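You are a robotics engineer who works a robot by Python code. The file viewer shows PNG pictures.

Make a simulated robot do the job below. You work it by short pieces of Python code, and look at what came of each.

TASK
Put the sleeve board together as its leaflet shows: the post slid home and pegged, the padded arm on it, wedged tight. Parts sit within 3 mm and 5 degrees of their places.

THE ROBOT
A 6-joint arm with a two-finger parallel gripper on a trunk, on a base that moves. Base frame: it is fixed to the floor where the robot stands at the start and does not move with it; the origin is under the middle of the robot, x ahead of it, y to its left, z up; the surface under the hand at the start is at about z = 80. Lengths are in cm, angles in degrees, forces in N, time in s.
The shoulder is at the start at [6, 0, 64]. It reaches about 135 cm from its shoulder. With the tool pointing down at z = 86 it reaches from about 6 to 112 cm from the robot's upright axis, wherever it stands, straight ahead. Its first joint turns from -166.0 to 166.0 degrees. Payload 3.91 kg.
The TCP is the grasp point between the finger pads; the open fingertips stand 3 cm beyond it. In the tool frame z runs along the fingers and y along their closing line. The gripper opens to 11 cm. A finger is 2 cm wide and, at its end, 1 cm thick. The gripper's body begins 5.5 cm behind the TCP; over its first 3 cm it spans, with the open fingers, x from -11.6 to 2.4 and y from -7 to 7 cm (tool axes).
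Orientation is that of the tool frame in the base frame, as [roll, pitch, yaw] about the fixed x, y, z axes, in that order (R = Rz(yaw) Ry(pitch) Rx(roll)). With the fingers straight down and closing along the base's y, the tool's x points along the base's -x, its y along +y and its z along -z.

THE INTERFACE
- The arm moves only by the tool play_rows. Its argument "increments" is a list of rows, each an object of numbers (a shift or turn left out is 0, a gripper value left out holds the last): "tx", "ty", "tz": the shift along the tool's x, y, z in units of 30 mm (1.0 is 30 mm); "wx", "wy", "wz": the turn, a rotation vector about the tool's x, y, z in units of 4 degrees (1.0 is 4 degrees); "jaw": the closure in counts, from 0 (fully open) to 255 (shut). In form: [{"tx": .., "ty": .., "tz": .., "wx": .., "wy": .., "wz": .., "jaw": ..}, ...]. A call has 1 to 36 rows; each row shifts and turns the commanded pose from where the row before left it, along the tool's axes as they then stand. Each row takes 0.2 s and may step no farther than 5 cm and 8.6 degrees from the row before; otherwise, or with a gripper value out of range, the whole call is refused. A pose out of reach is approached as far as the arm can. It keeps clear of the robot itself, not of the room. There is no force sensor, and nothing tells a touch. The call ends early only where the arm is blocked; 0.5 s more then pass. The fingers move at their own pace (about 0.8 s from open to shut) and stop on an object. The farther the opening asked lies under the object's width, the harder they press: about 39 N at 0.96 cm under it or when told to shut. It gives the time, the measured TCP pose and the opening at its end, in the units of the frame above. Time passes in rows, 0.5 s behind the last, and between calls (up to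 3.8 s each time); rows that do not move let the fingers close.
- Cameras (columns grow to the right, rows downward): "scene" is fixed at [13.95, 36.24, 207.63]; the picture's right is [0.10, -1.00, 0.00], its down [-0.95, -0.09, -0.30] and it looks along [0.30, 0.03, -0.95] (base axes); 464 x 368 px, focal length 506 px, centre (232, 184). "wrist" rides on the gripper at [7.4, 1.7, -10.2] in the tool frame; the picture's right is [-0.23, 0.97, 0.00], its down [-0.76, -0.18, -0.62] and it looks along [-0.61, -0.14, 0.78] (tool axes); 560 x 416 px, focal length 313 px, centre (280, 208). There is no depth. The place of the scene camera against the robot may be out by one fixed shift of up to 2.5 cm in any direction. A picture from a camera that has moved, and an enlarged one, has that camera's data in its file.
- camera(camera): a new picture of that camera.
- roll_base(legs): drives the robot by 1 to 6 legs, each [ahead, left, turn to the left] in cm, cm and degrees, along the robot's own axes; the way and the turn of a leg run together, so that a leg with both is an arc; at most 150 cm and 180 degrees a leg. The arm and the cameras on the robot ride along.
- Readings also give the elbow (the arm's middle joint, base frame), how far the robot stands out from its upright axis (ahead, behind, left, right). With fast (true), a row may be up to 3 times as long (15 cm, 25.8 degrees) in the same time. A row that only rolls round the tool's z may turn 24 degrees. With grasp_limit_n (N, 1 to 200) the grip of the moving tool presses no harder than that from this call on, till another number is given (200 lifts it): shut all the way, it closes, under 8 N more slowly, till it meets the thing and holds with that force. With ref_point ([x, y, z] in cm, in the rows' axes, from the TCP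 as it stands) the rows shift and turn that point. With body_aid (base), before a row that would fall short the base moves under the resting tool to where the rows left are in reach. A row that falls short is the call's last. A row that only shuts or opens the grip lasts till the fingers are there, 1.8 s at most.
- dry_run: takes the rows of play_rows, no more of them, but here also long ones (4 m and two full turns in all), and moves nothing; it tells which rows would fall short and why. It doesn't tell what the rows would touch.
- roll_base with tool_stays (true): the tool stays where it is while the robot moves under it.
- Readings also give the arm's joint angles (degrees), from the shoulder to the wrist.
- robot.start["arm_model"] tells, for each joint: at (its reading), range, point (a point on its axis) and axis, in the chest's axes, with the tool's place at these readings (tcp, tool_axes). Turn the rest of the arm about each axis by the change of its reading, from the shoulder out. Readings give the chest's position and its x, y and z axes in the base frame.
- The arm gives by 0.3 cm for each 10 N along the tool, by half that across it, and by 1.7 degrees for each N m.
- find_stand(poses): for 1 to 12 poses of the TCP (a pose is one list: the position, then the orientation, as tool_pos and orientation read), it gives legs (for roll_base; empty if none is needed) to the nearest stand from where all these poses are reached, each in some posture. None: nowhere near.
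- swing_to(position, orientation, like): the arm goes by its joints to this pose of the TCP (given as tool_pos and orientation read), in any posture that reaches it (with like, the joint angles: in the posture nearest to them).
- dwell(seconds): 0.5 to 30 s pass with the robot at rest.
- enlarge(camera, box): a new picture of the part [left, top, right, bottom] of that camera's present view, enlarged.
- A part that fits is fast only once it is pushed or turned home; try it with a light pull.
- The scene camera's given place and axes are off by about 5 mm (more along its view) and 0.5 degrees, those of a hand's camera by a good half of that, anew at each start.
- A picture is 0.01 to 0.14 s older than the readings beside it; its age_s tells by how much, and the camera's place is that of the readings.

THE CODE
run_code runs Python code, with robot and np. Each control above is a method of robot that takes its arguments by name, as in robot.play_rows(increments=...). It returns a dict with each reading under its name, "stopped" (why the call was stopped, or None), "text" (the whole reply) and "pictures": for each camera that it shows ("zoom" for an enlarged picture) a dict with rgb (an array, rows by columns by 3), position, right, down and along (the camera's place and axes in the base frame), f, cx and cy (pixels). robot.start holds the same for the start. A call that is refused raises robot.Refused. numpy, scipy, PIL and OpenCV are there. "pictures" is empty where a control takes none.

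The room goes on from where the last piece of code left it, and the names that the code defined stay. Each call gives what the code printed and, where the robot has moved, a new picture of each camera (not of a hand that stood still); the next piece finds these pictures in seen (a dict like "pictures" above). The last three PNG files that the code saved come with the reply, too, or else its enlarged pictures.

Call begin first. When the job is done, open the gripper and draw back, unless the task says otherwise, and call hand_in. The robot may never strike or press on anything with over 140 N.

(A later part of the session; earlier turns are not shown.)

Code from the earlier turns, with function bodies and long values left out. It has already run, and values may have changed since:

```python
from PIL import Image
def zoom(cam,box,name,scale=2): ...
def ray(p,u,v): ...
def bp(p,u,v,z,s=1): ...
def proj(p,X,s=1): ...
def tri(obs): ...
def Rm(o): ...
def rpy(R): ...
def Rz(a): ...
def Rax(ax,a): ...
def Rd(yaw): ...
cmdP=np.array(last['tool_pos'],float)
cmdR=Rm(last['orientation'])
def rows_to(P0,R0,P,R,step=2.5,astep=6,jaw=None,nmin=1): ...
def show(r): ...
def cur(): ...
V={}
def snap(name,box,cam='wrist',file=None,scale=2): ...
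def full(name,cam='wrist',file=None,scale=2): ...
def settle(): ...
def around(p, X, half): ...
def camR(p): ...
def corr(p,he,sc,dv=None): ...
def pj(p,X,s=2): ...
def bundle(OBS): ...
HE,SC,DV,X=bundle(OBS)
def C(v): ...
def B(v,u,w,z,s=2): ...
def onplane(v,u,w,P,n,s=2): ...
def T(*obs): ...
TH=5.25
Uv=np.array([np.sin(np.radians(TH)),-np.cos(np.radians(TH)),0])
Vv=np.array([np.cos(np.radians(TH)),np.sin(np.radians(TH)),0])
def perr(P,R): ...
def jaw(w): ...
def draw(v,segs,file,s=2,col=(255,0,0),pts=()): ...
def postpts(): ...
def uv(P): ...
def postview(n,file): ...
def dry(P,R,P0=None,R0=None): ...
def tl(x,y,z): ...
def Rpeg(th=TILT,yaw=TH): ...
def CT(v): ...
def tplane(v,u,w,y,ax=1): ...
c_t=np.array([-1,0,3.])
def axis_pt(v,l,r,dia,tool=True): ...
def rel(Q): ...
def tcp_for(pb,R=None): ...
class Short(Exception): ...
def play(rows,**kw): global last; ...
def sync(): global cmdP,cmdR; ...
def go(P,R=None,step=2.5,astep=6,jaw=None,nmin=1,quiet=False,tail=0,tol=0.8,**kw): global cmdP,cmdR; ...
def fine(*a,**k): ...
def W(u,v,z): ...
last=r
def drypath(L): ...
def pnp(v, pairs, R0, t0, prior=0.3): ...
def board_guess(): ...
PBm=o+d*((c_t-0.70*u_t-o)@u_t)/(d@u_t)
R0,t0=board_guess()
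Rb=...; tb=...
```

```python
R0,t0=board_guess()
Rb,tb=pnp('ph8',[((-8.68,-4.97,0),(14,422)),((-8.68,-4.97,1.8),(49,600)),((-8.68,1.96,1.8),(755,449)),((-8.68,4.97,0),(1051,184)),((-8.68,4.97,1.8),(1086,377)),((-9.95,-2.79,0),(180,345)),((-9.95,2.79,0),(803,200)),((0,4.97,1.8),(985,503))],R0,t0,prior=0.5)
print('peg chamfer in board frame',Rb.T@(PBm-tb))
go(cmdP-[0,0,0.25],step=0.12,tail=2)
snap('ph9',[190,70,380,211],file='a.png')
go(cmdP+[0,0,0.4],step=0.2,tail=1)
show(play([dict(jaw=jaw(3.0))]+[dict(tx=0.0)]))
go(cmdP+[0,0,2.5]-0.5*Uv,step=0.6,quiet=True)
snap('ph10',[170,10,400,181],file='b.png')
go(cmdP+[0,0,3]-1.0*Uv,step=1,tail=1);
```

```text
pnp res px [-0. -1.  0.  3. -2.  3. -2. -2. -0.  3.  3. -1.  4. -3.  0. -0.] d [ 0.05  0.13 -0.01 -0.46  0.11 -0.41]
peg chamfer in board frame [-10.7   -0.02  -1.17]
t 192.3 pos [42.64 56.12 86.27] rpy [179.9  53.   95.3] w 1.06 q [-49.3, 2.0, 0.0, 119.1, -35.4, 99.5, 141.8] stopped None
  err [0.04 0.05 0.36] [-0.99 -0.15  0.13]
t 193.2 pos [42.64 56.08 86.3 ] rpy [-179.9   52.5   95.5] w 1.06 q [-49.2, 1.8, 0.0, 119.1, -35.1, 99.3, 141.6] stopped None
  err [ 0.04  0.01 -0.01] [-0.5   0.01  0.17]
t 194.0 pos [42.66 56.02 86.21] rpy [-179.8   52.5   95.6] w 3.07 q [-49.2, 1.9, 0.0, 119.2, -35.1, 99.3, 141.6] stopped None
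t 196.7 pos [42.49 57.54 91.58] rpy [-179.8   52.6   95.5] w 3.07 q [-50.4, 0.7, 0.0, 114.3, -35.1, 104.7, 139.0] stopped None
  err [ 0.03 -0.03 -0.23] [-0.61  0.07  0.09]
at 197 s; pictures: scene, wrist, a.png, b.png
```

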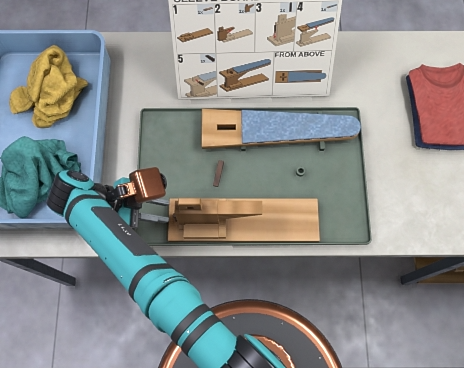

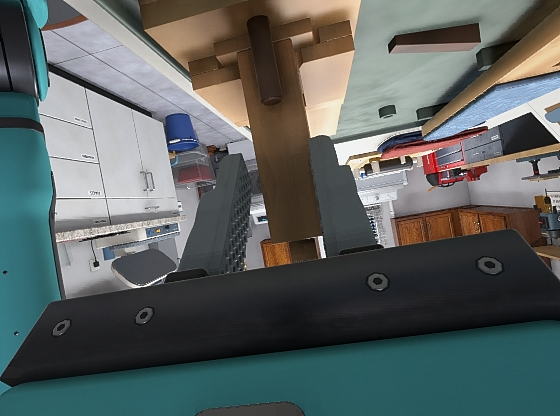

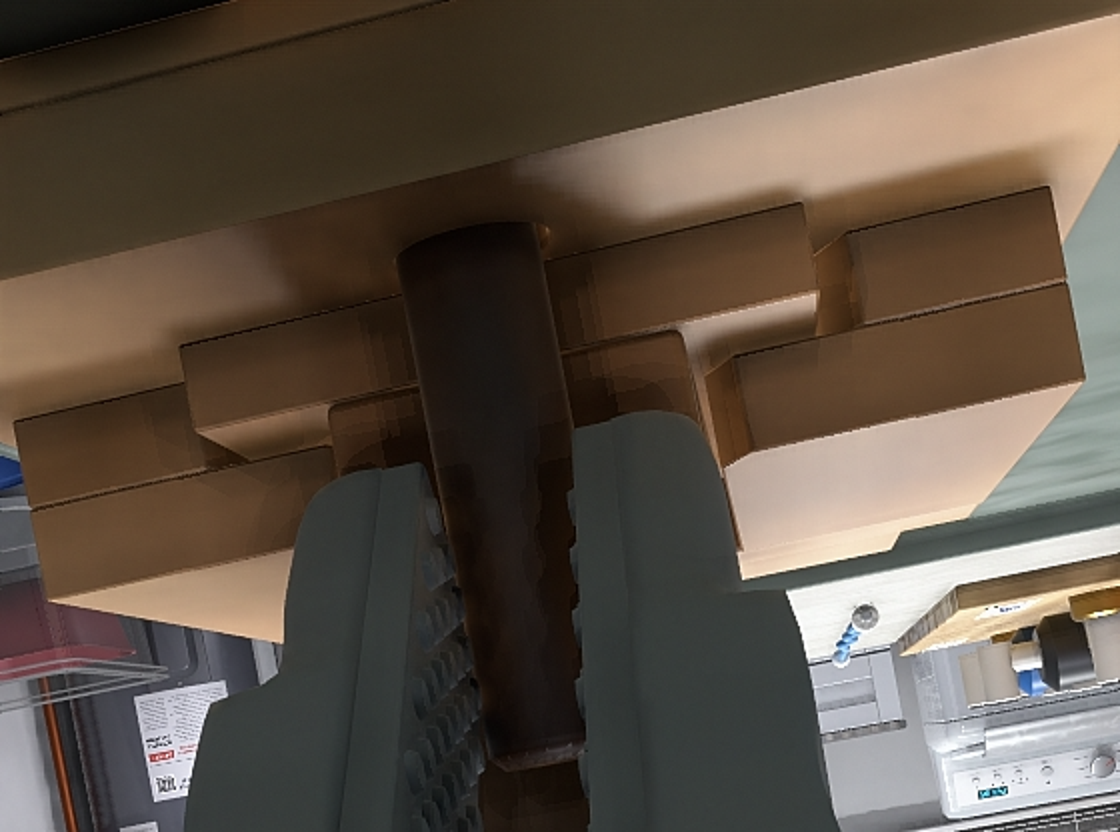

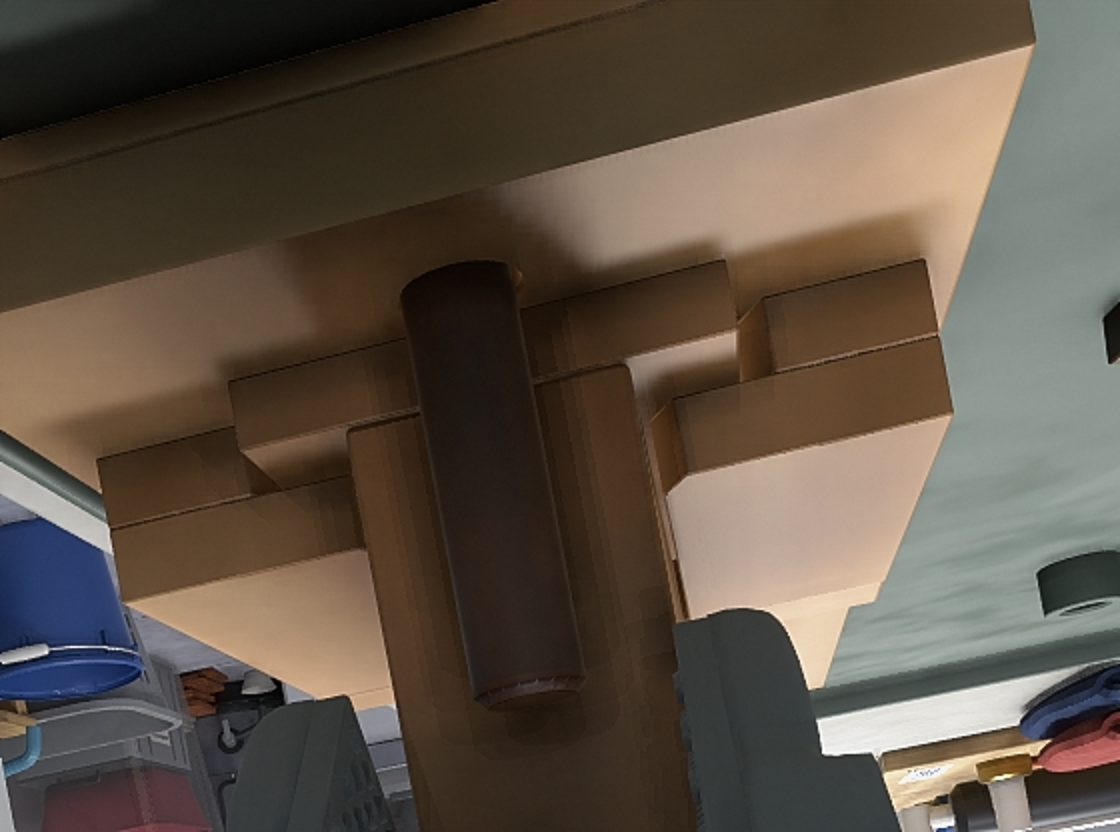

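```python
go(cmdP+13*Vv+[0,0,2],step=1.5)
go([57,55,101],Rpeg(30))
go([62,48,108],Rd(-90+TH),jaw=0)
go([69,46,105],Rd(-90+TH),quiet=True);show(settle())
p=full('ar0',file='a.png')
snap('ar1',around(p,W(6,24.7,84),13),file='b.png');
```

```text
t 199.0 pos [55.41 58.66 93.5 ] rpy [-179.7   52.6   95.6] w 3.07 q [-42.3, 9.0, 0.0, 102.3, -40.3, 103.2, 130.5] stopped None
  err [ 0.01 -0.1  -0.31] [-0.61  0.13  0.11]
t 200.3 pos [ 57.41  55.05 101.06] rpy [-179.7   30.4   95.4] w 3.07 q [-34.3, 2.9, 0.0, 96.1, -26.1, 96.4, 120.1] stopped None
  err [0.41 0.05 0.06] [-0.42  0.22 -0.  ]
t 202.2 pos [ 62.33  48.   107.75] rpy [-179.7    0.3   95.1] w 11.0 q [-17.5, 0.8, 0.0, 88.4, -0.2, 91.0, 102.7] stopped None
  err [ 0.33  0.   -0.25] [-0.33  0.27 -0.15]
t 203.9 pos [ 68.93  46.15 104.95] rpy [-179.7    0.3   95.3] w 11.0 q [-14.1, 6.3, 0.0, 85.2, -0.3, 88.7, 99.3] stopped None
at 204 s; pictures: scene, wrist, a.png, b.png
```

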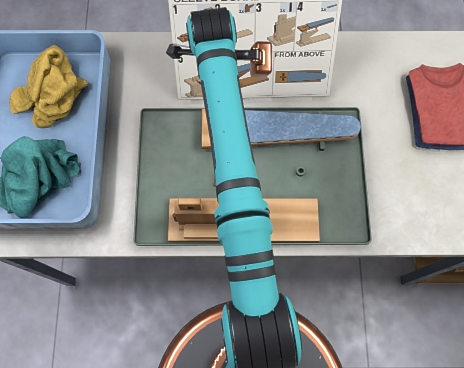

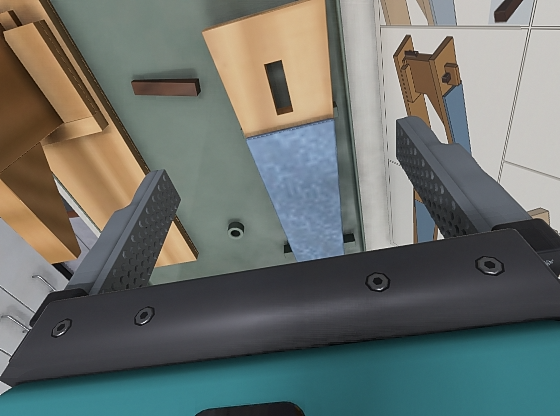

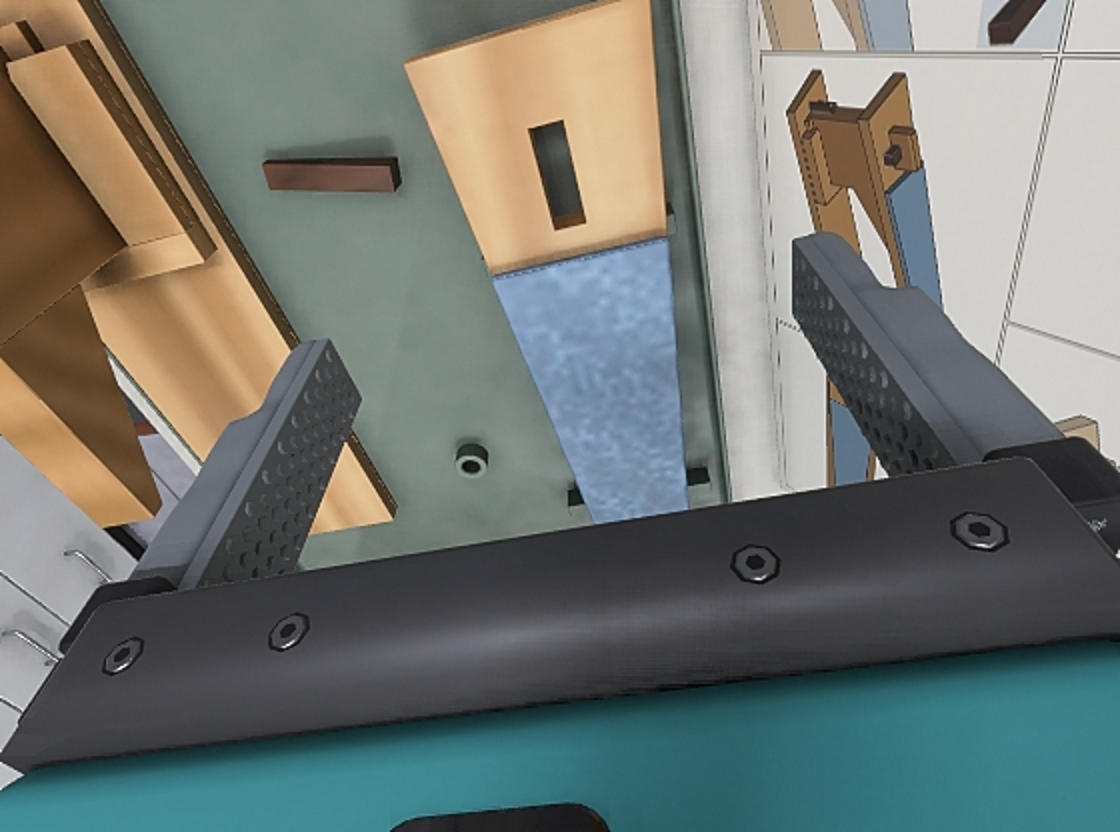

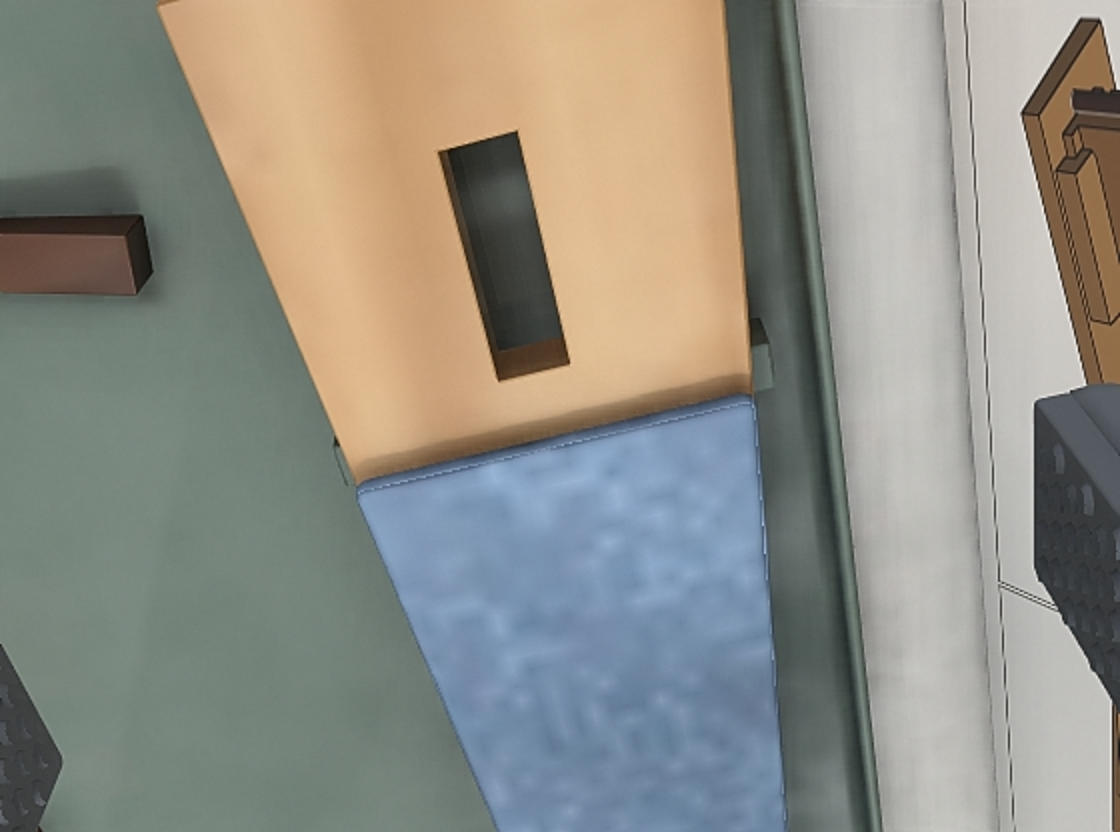

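```python
S=[uv(B('ar1',u,w,84.0)) for u,w in ((438,151),(517,131),(570,364),(498,381))];print(np.array(S),np.mean(S,0))
for u,w in ((160,8),(357,483),(723,0),(752,393)): print(uv(B('ar1',u,w,84.0)))
print('pad',[uv(B('ar1',u,w,84.7)) for u,w in ((359,495),(753,403),(497,831),(787,831))])
print('thick',onplane('D2',742,421,X['aLN'],Vv),onplane('D2',741,450,X['aLN'],Vv),onplane('C2',735,325,X['aLN'],Uv),onplane('C2',737,358,X['aLN'],Uv),onplane('B2',990,383,X['aLF'],Uv),onplane('B2',1019,403,X['aLF'],Uv))
snap('ar2',[255,95,375,170],cam='scene',file='a.png')
snap('tn1',[160,180,237,241],cam='scene',file='b.png')
snap('tn2',[245,180,325,250],cam='scene',file='c.png');
```

```text
[[-0.37 23.58 84.  ]
 [-0.37 25.26 84.  ]
 [ 4.7  25.32 84.  ]
 [ 4.72 23.64 84.  ]] [ 2.17 24.45 84.  ]
[-4.13 18.98 84.  ]
[ 6.42 19.75 84.  ]
[-1.77 29.7  84.  ]
[ 6.33 29.27 84.  ]
pad [array([ 6.41, 19.86, 84.7 ]), array([ 6.26, 29.2 , 84.7 ]), array([17.27, 20.61, 84.7 ]), array([19.15, 28.59, 84.7 ])]
thick [62.59 49.39 82.3 ] [62.58 49.46 83.89] [62.69 49.45 82.29] [62.59 49.44 84.06] [73.49 50.53 82.35] [73.39 50.52 83.98]
at 204 s; pictures: a.png, b.png, c.png
```

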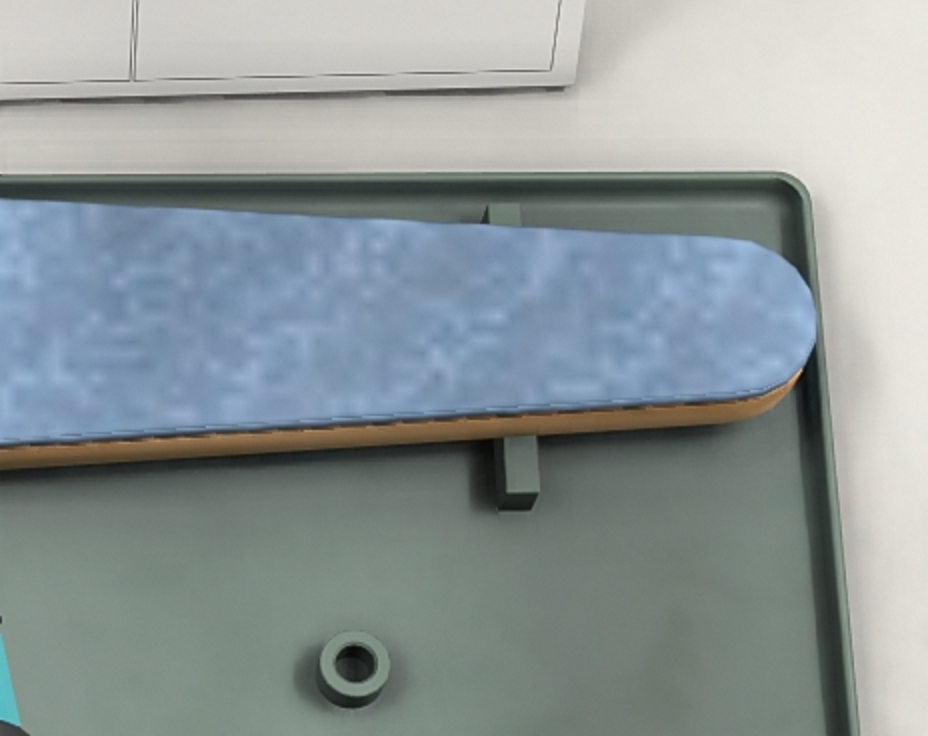

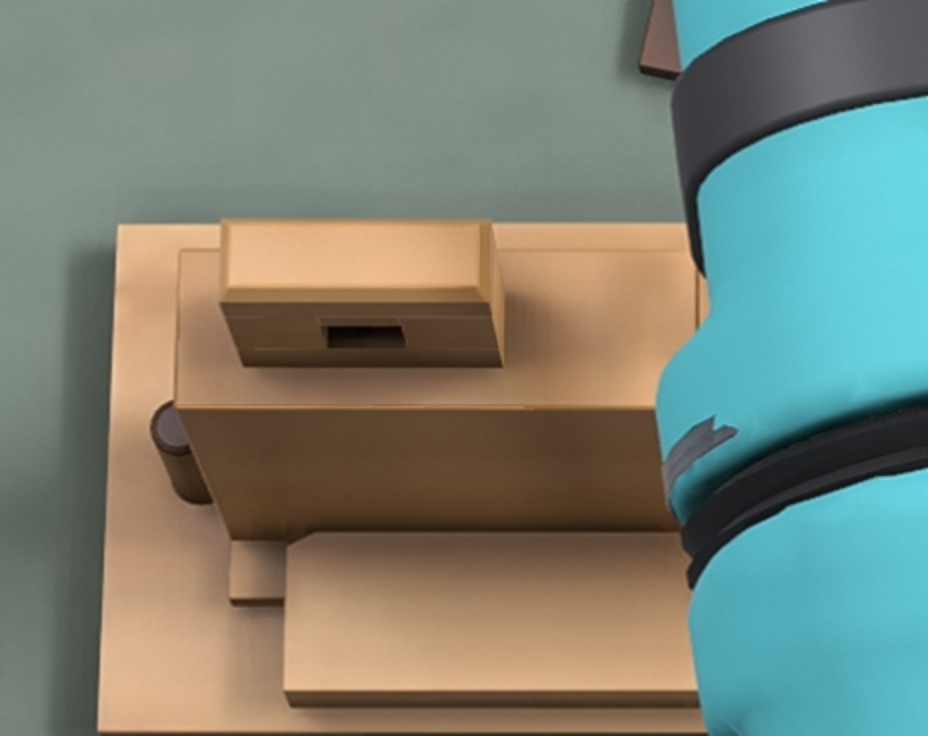

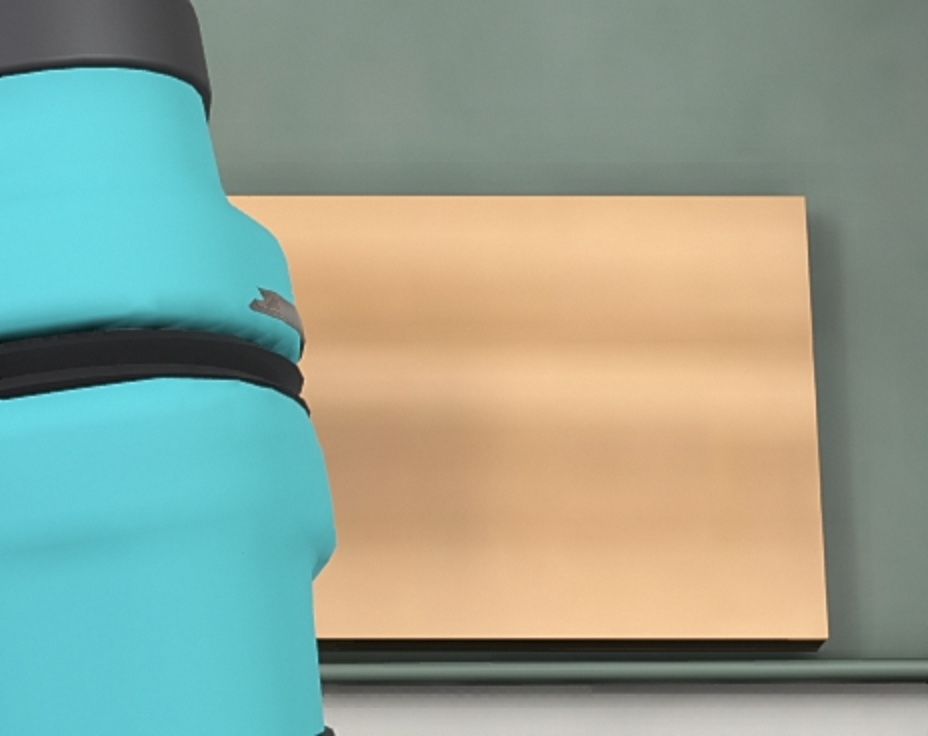

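```python
print('arm tip',[uv(B('ar2',u,w,84.7)) for u,w in ((817,316),(737,239),(737,395),(0,198),(0,441))])
print('board',[uv(B('tn1',u,w,81.98)) for u,w in ((118,225),(98,731))],[uv(B('tn2',u,w,81.98)) for u,w in ((805,197),(828,638))])
TT=[uv(B('tn1',u,w,98.95)) for u,w in ((229,222),(481,222),(476,287),(226,287))];print(np.array(TT),np.mean(TT,0))
print('tenon base',[uv(B('tn1',u,w,93.85)) for u,w in ((243,365),(502,365))],'post',[uv(B('tn1',u,w,93.85)) for u,w in ((178,250),(174,407),(697,251))])
# balance point
us=np.linspace(-4.13,36.6,400);wd=np.where(us<33.6,10.95+(6.0-10.95)*(us+4.13)/37.7,2*np.sqrt(np.clip(9-(us-33.6)**2,0,9)))
for k in (0,0.1,0.4):
    m=wd*1.7-((us>-0.37)&(us<4.7))*1.68*1.7+k*wd*0.7*(us>6.3);print(k,(m*us).sum()/m.sum(),m.mean()*40.7)
```

```text
arm tip [array([37.49, 24.85, 84.7 ]), array([34.95, 27.7 , 84.7 ]), array([34.58, 21.91, 84.7 ]), array([ 9.69, 29.05, 84.7 ]), array([ 9.62, 20.04, 84.7 ])]
board [array([-12.24,   5.29,  81.98]), array([-12.17,  -5.64,  81.98])] [array([25.69,  5.55, 81.98]), array([25.75, -5.37, 81.98])]
[[-8.03  0.49 98.95]
 [-3.39  0.53 98.95]
 [-3.44 -0.71 98.95]
 [-8.03 -0.75 98.95]] [-5.72 -0.11 98.95]
tenon base [array([-8.2 , -0.88, 93.85]), array([-3.25, -0.85, 93.85])] post [array([-9.54,  1.39, 93.85]), array([-9.49, -1.72, 93.85]), array([ 0.45,  1.45, 93.85])]
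0 14.10164177532213 552.0273951197521
0.1 14.263380623375038 567.824583599781
0.4 14.69876065258749 615.216149039868
at 204 s; pictures: none, as the robot has not moved
```

```python
RA=Rd(-90+TH+0.6)
GA=W(15.0,24.59,84.8)
go(GA+[0,0,8],RA,jaw=jaw(10.4),quiet=True);fine(n=2,tp=0.12,ta=0.3)
go(GA+[0,0,3.5],step=1.2,tail=1)
full('ag0',file='a.png');
```

```text
t 208.5 pos [69.75 30.73 92.71] rpy [179.9   0.   95.8] w 10.41 q [-0.5, 5.6, 0.0, 98.7, 0.0, 75.4, 85.1] stopped None
  fine err [ 0.02 -0.1  -0.09] [ 0.01 -0.1  -0.05]
t 209.8 pos [69.7  30.49 88.14] rpy [179.9   0.   95.8] w 10.41 q [-0.4, 6.5, 0.0, 102.6, 0.0, 70.6, 85.0] stopped None
  err [-0.03 -0.34 -0.16] [ 0.01 -0.1  -0.05]
at 210 s; pictures: scene, wrist, a.png
```

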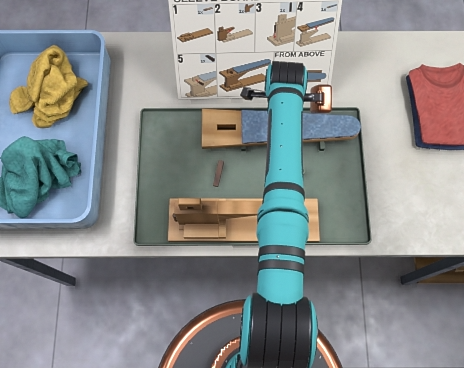

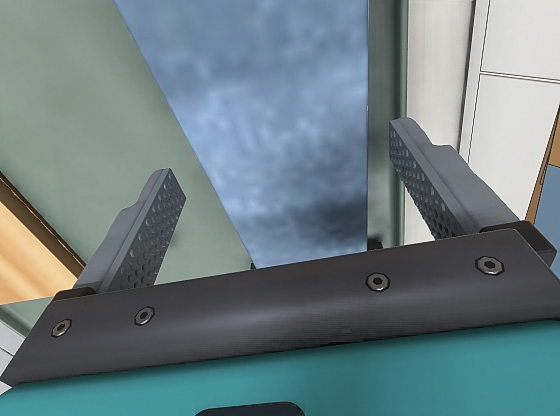

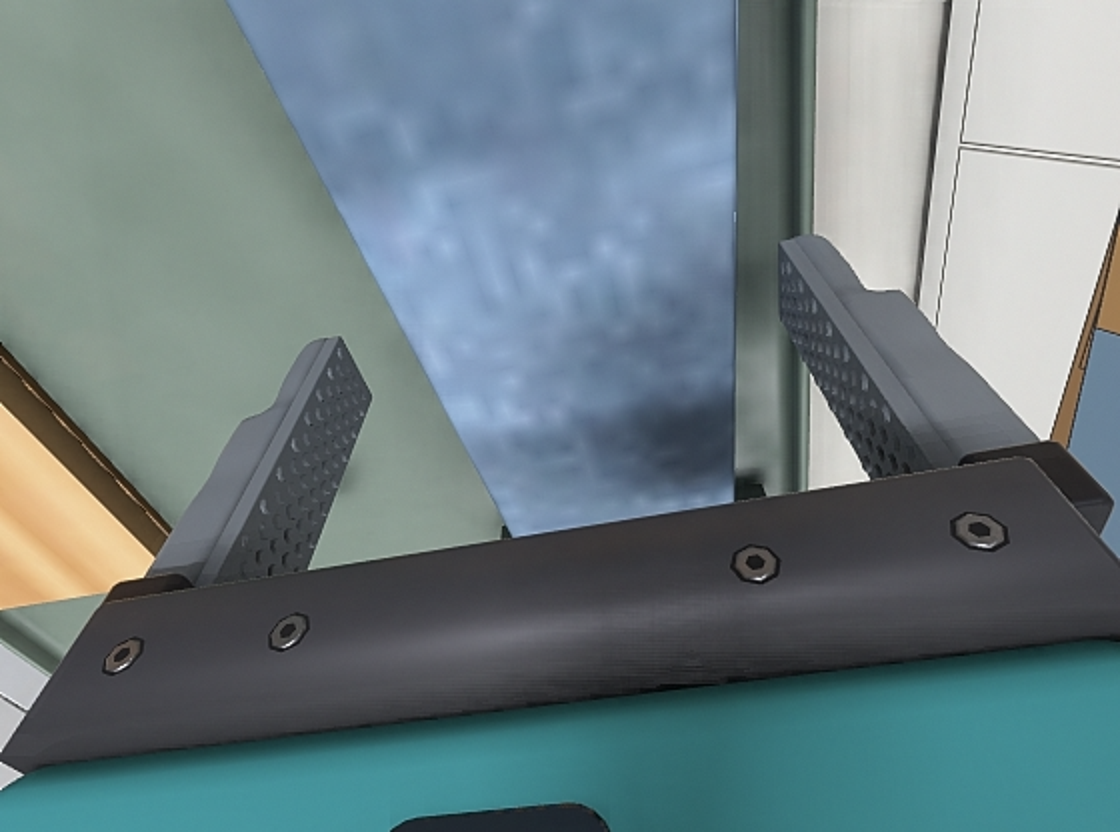

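```python
h=last['tool_pos'][2]-84.65
E=[tplane('ag0',u,w,h,ax=2) for u,w in ((227,0),(512,536),(736,0),(734,500))];print(np.array(E))
yl=np.polyval(np.polyfit([E[0][0],E[1][0]],[E[0][1],E[1][1]],1),[1,-10]);yr=np.polyval(np.polyfit([E[2][0],E[3][0]],[E[2][1],E[3][1]],1),[1,-10]);print(yl,yr,(yl+yr)/2)
dy=(yl[0]+yr[0])/2+0.06
go(GA+dy*RA[:,1]+[0,0,0.1],step=0.8,tail=2)
show(play([dict(jaw=jaw(9.2))]+[dict(tx=0.0)]))
show(play([dict(jaw=255)]+[dict(tx=0.0)]*2,grasp_limit_n=200))
GP,GR=cur()
full('ag1');snap('ag2',[195,95,272,156],cam='scene',file='a.png');snap('ag2t',[300,95,377,156],cam='scene')
go(cmdP+[0,0,2.5],step=0.4,tail=2)
full('ag3')
im=np.dstack([V['ag1']['rgb'][...,2],V['ag3']['rgb'][...,2],V['ag3']['rgb'][...,2]])
Image.fromarray(im).resize((1120,832),Image.BICUBIC).save('b.png')
```

```text
[[ 7.84 -4.48  3.49]
 [-7.73 -3.47  3.49]
 [ 5.71  4.64  3.49]
 [-7.71  3.84  3.49]]
[-4.04 -3.33] [4.36 3.7 ] [0.16 0.19]
t 211.3 pos [69.98 30.81 84.62] rpy [179.9   0.   95.8] w 10.41 q [-0.6, 7.6, 0.0, 104.8, 0.0, 67.3, 85.2] stopped None
  err [ 0.02 -0.04 -0.28] [ 0.01 -0.1  -0.05]
t 212.8 pos [70.11 30.73 84.66] rpy [179.9   0.   95.9] w 9.21 q [-0.6, 7.7, 0.0, 104.8, 0.0, 67.3, 85.2] stopped None
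t 213.8 pos [70.12 30.73 84.7 ] rpy [179.9   0.   95.9] w 8.6 q [-0.6, 7.7, 0.0, 104.7, 0.0, 67.3, 85.2] stopped None
t 215.8 pos [70.22 30.68 87.37] rpy [179.9   0.   95.9] w 8.6 q [-0.5, 7.0, 0.0, 102.7, 0.0, 70.1, 85.1] stopped None
  err [ 0.26 -0.17 -0.03] [ 0.01 -0.1   0.05]
at 216 s; pictures: scene, wrist, a.png, b.png
```

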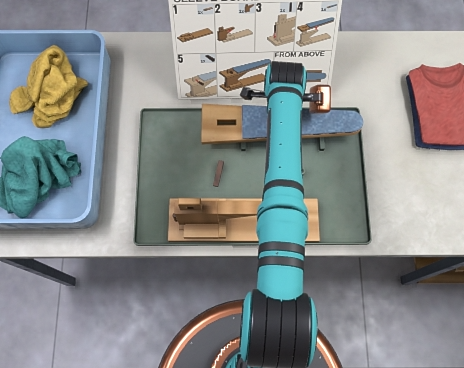

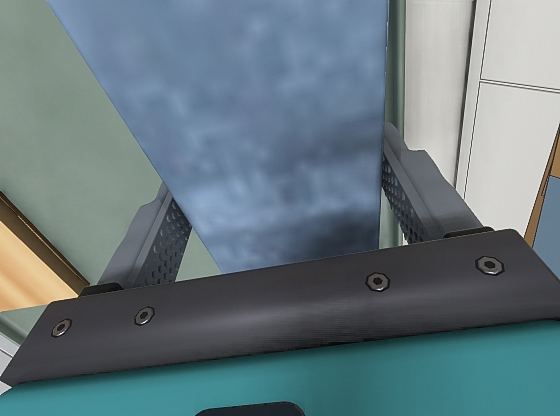

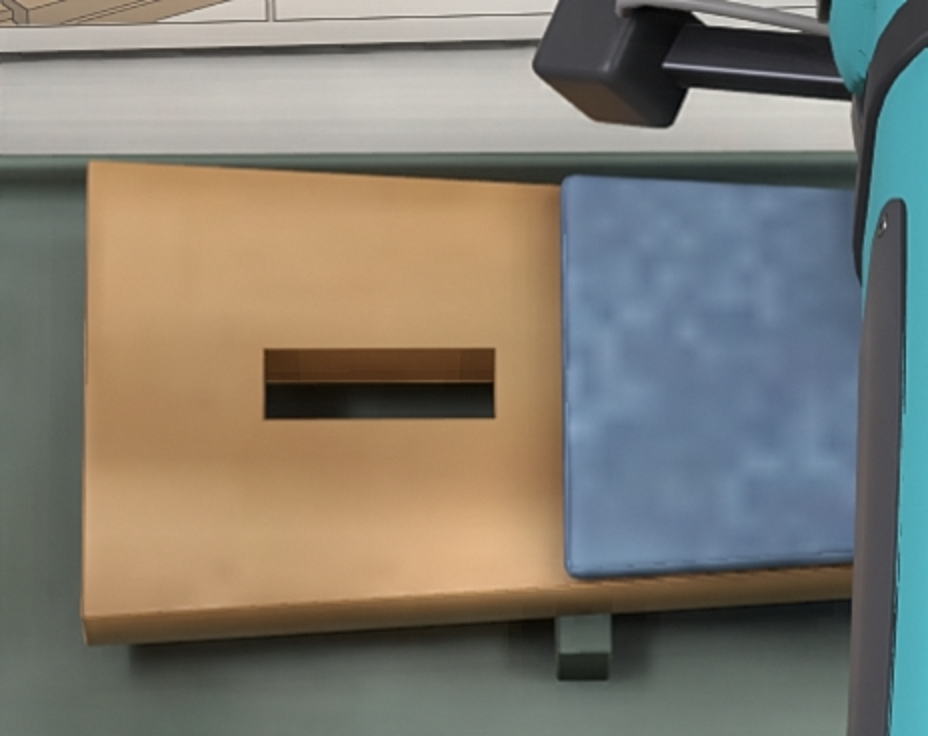

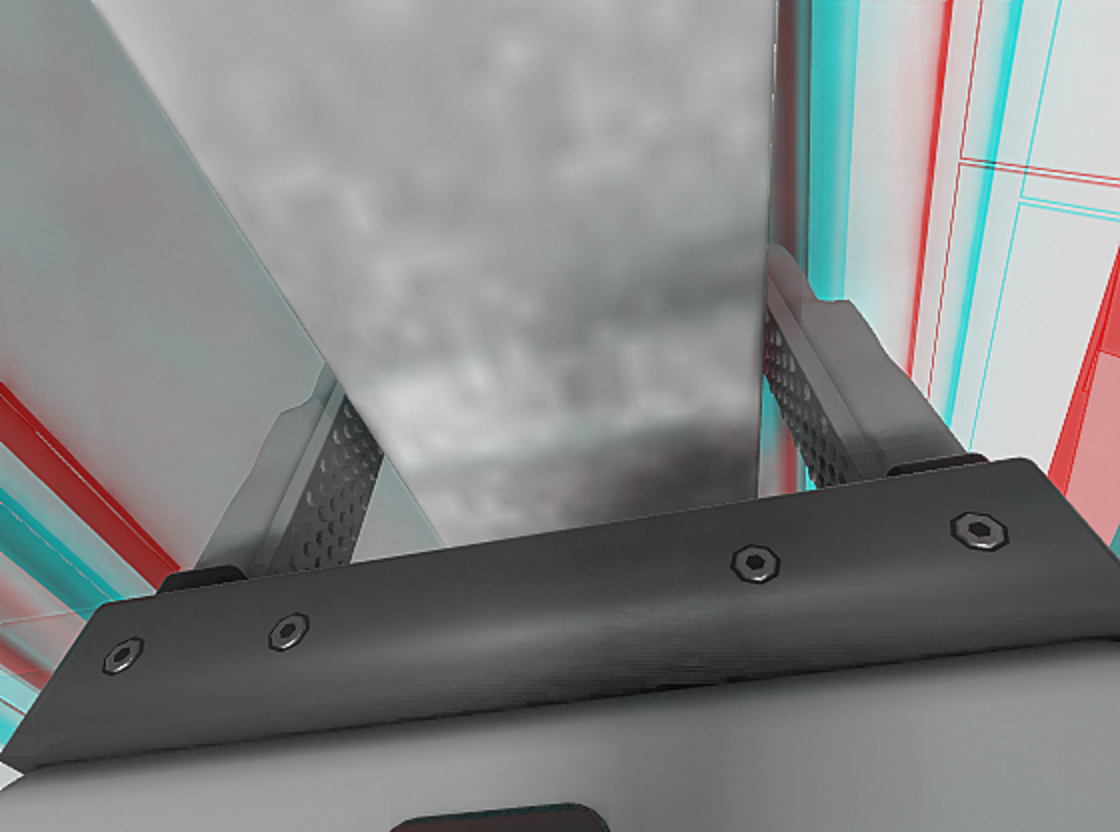

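```python
S=[uv(B('ag2',u,w,84.0)) for u,w in ((264,349),(495,348),(496,418),(264,419))];print(np.array(S));SL=np.mean(S,0);print(SL)
TN=np.array([-5.72,-0.10])
D=(TN[0]-SL[0])*Uv+(TN[1]-SL[1])*Vv
off=cmdP-cur()[0]
tA=GP+D;print(tA)
RA2=Rz(-0.2)@RA
go([cmdP[0]-1,cmdP[1],104.5],step=1.5,quiet=True)
go([tA[0]-0.1,tA[1]+0.05,104.5],RA2,step=1.5,tail=1)
go([tA[0]-0.1,tA[1]+0.05,102.2],step=0.7,tail=2)
snap('ap1',[150,165,227,226],cam='scene',file='a.png')
full('ag4')
im=np.dstack([V['ag1']['rgb'][...,2],V['ag4']['rgb'][...,2],V['ag4']['rgb'][...,2]])
Image.fromarray(im).resize((1120,832),Image.BICUBIC).save('b.png')
```

```text
[[-0.41 25.4  84.  ]
 [ 4.67 25.46 84.  ]
 [ 4.7  23.79 84.  ]
 [-0.38 23.73 84.  ]]
[ 2.15 24.6  84.  ]
[44.81 36.31 84.7 ]
t 222.5 pos [ 44.8   36.34 104.56] rpy [179.9   0.   95.9] w 8.6 q [-9.2, -18.4, 0.0, 109.7, 0.0, 88.7, 93.8] stopped None
  err [ 0.09 -0.02  0.06] [ 0.01 -0.1   0.25]
t 223.7 pos [ 44.88  36.25 102.25] rpy [179.9   0.   95.9] w 8.6 q [-9.1, -18.6, 0.0, 112.2, 0.0, 86.4, 93.7] stopped None
  err [ 0.17 -0.11  0.05] [ 0.01 -0.1   0.25]
at 224 s; pictures: scene, wrist, a.png, b.png
```

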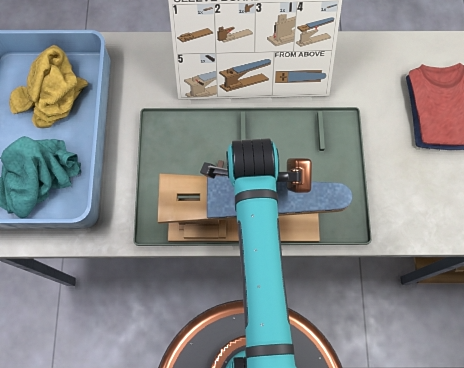

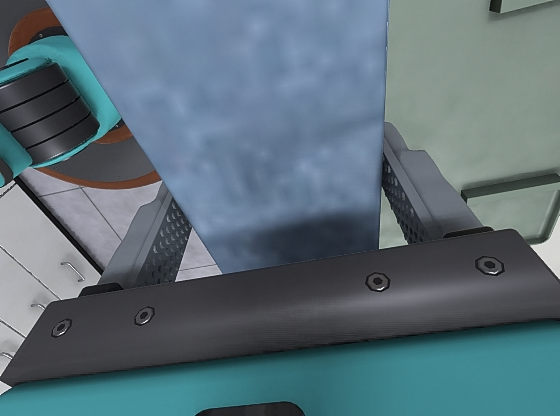

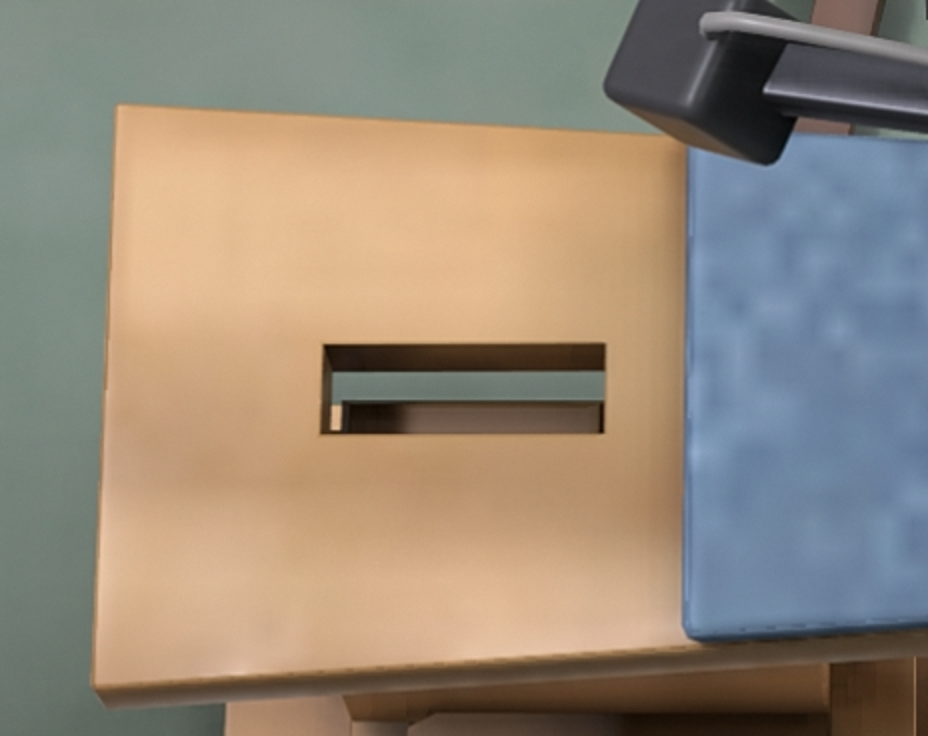

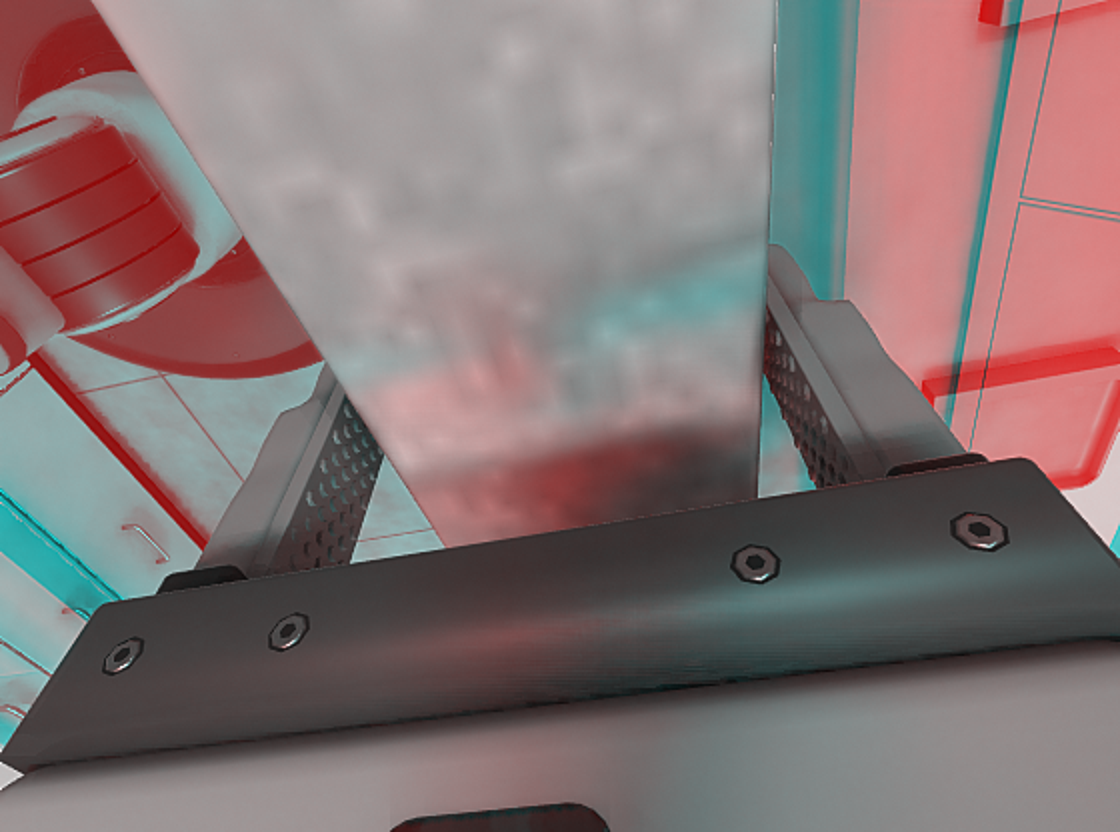

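```python
zt=84.0+last['tool_pos'][2]-GP[2];print(zt)
S=[uv(B('ap1',u,w,zt)) for u,w in ((322,344),(606,343),(605,433),(320,434))];print(np.array(S),np.mean(S,0))
print('slot bottom far edge',uv(B('ap1',333,372,zt-1.7)),uv(B('ap1',604,371,zt-1.7)))
print('end',uv(B('ap1',118,105,zt)),uv(B('ap1',92,685,zt)),np.linalg.norm(B('ap1',118,105,zt)-B('ap1',92,685,zt)),np.linalg.norm(B('ag2',90,162,84)-B('ag2',81,616,84)))
print('tenon',uv(B('ap1',350,404,98.95)),uv(B('ap1',599,404,98.95)))
```

```text
101.55
[[ -8.28   0.84 101.55]
 [ -3.16   0.9  101.55]
 [ -3.13  -0.78 101.55]
 [ -8.25  -0.84 101.55]] [ -5.71   0.03 101.55]
slot bottom far edge [-8.25  0.82 99.85] [-3.29  0.88 99.85]
end [-12.18   5.37 101.55] [-12.1   -5.49 101.55] 10.854670173880345 10.851506374536363
tenon [-8.01  0.47 98.95] [-3.43  0.51 98.95]
at 224 s; pictures: none, as the robot has not moved
```

```python
go(cmdP-0.14*Vv-[0,0,0.6],step=0.3,tail=2)
snap('ap2',[150,165,227,226],cam='scene',file='a.png')
go(cmdP-[0,0,1.4],step=0.2,tail=2)
snap('ap3',[150,165,227,226],cam='scene',file='b.png')
full('ag4')
im=np.dstack([V['ag1']['rgb'][...,2],V['ag4']['rgb'][...,2],V['ag4']['rgb'][...,2]])
Image.fromarray(im).resize((1120,832),Image.BICUBIC).save('c.png')
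```

```text
t 224.8 pos [ 44.67  36.28 101.59] rpy [179.9   0.   95.9] w 8.6 q [-9.1, -18.7, 0.0, 112.9, 0.0, 85.8, 93.7] stopped None
  err [ 0.1  -0.06 -0.01] [ 0.01 -0.1   0.25]
t 226.9 pos [ 44.72  36.29 100.22] rpy [179.9   0.   95.9] w 8.6 q [-9.1, -18.7, 0.0, 114.4, 0.0, 84.3, 93.7] stopped None
  err [ 0.15 -0.05  0.02] [ 0.01 -0.1   0.25]
at 227 s; pictures: scene, wrist, a.png, b.png, c.png
```

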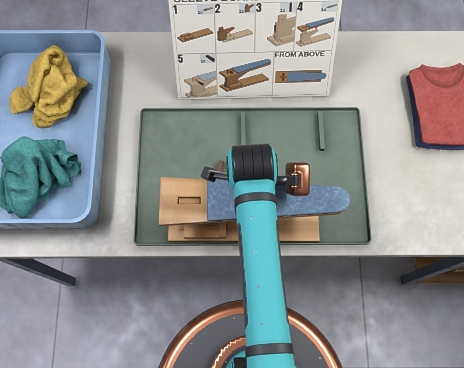

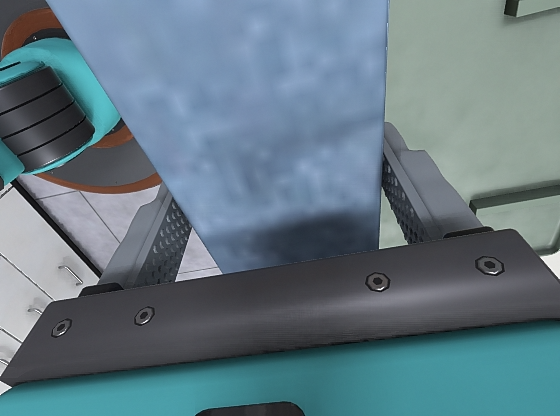

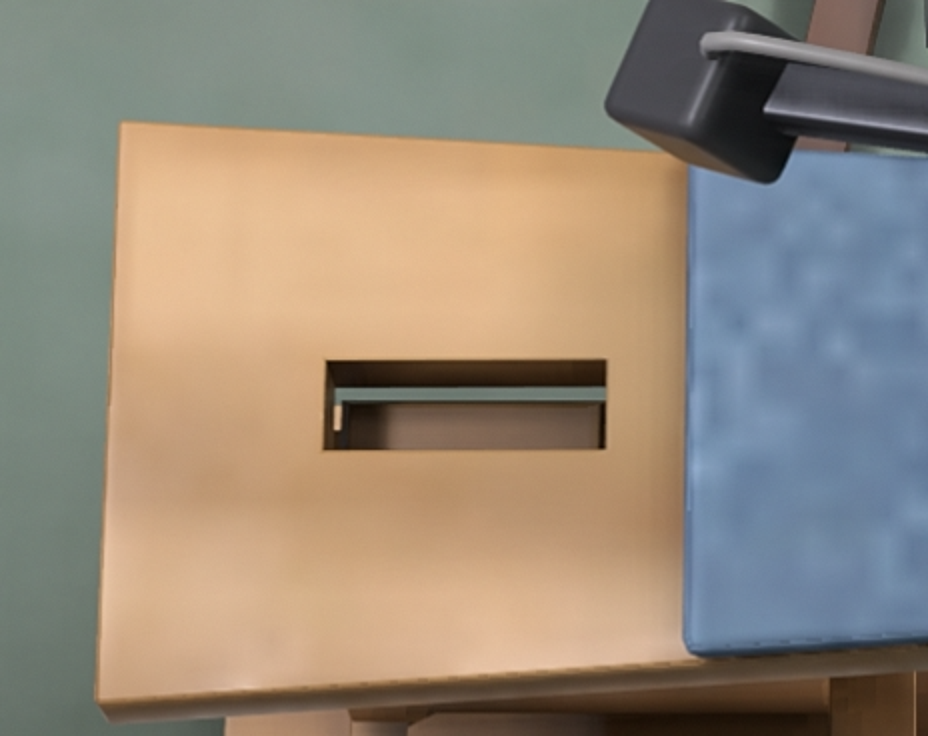

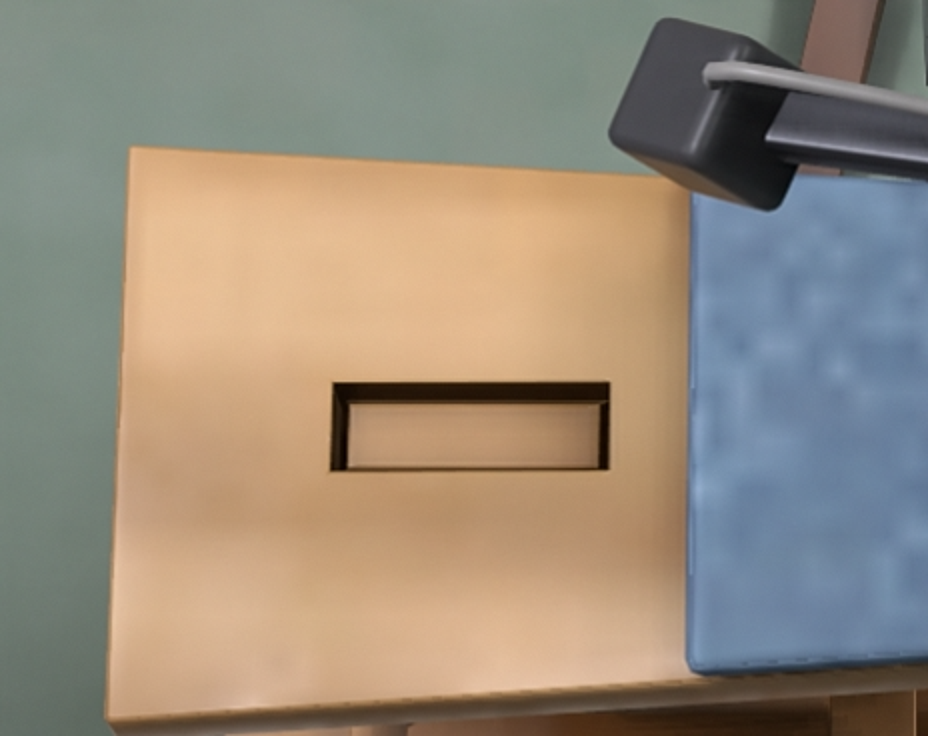

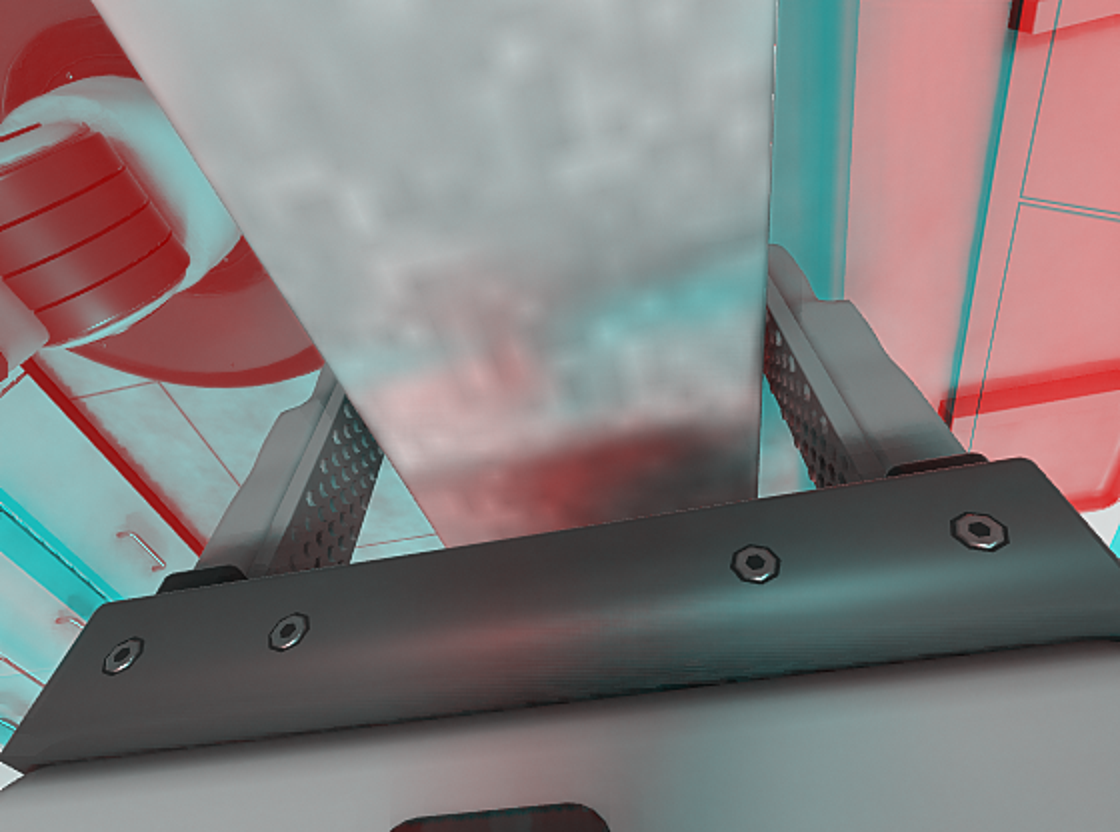

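```python
go(cmdP-[0,0,2.0]-0.04*Vv,Rz(-0.2)@cmdR,step=0.3,tail=1)
snap('ap4',[150,172,227,233],cam='scene',file='a.png')
go(cmdP-[0,0,1.9],step=0.25,tail=2)
go(cmdP-[0,0,0.3],step=0.15,tail=2)
snap('ap5',[150,172,227,233],cam='scene',file='b.png')
full('ag4')
im=np.dstack([V['ag1']['rgb'][...,2],V['ag4']['rgb'][...,2],V['ag4']['rgb'][...,2]])
Image.fromarray(im).resize((1120,832),Image.BICUBIC).save('c.png')
```

```text
t 229.0 pos [44.56 36.15 98.19] rpy [179.9   0.1  95.5] w 8.6 q [-9.1, -18.8, 0.0, 116.6, -0.1, 82.2, 94.1] stopped None
  err [ 0.03 -0.19 -0.01] [-0.09 -0.11  0.05]
t 231.1 pos [44.6  36.32 96.32] rpy [179.9   0.1  95.5] w 8.6 q [-9.2, -18.6, 0.0, 118.4, -0.1, 80.2, 94.1] stopped None
  err [ 0.07 -0.02  0.02] [-0.09 -0.11  0.05]
t 232.0 pos [44.64 36.27 96.28] rpy [-180.    -0.2   95.5] w 8.6 q [-9.0, -18.5, 0.0, 118.3, 0.2, 80.2, 93.8] stopped None
  err [ 0.11 -0.07  0.28] [0.2  0.02 0.05]
at 232 s; pictures: scene, wrist, a.png, b.png, c.png
```

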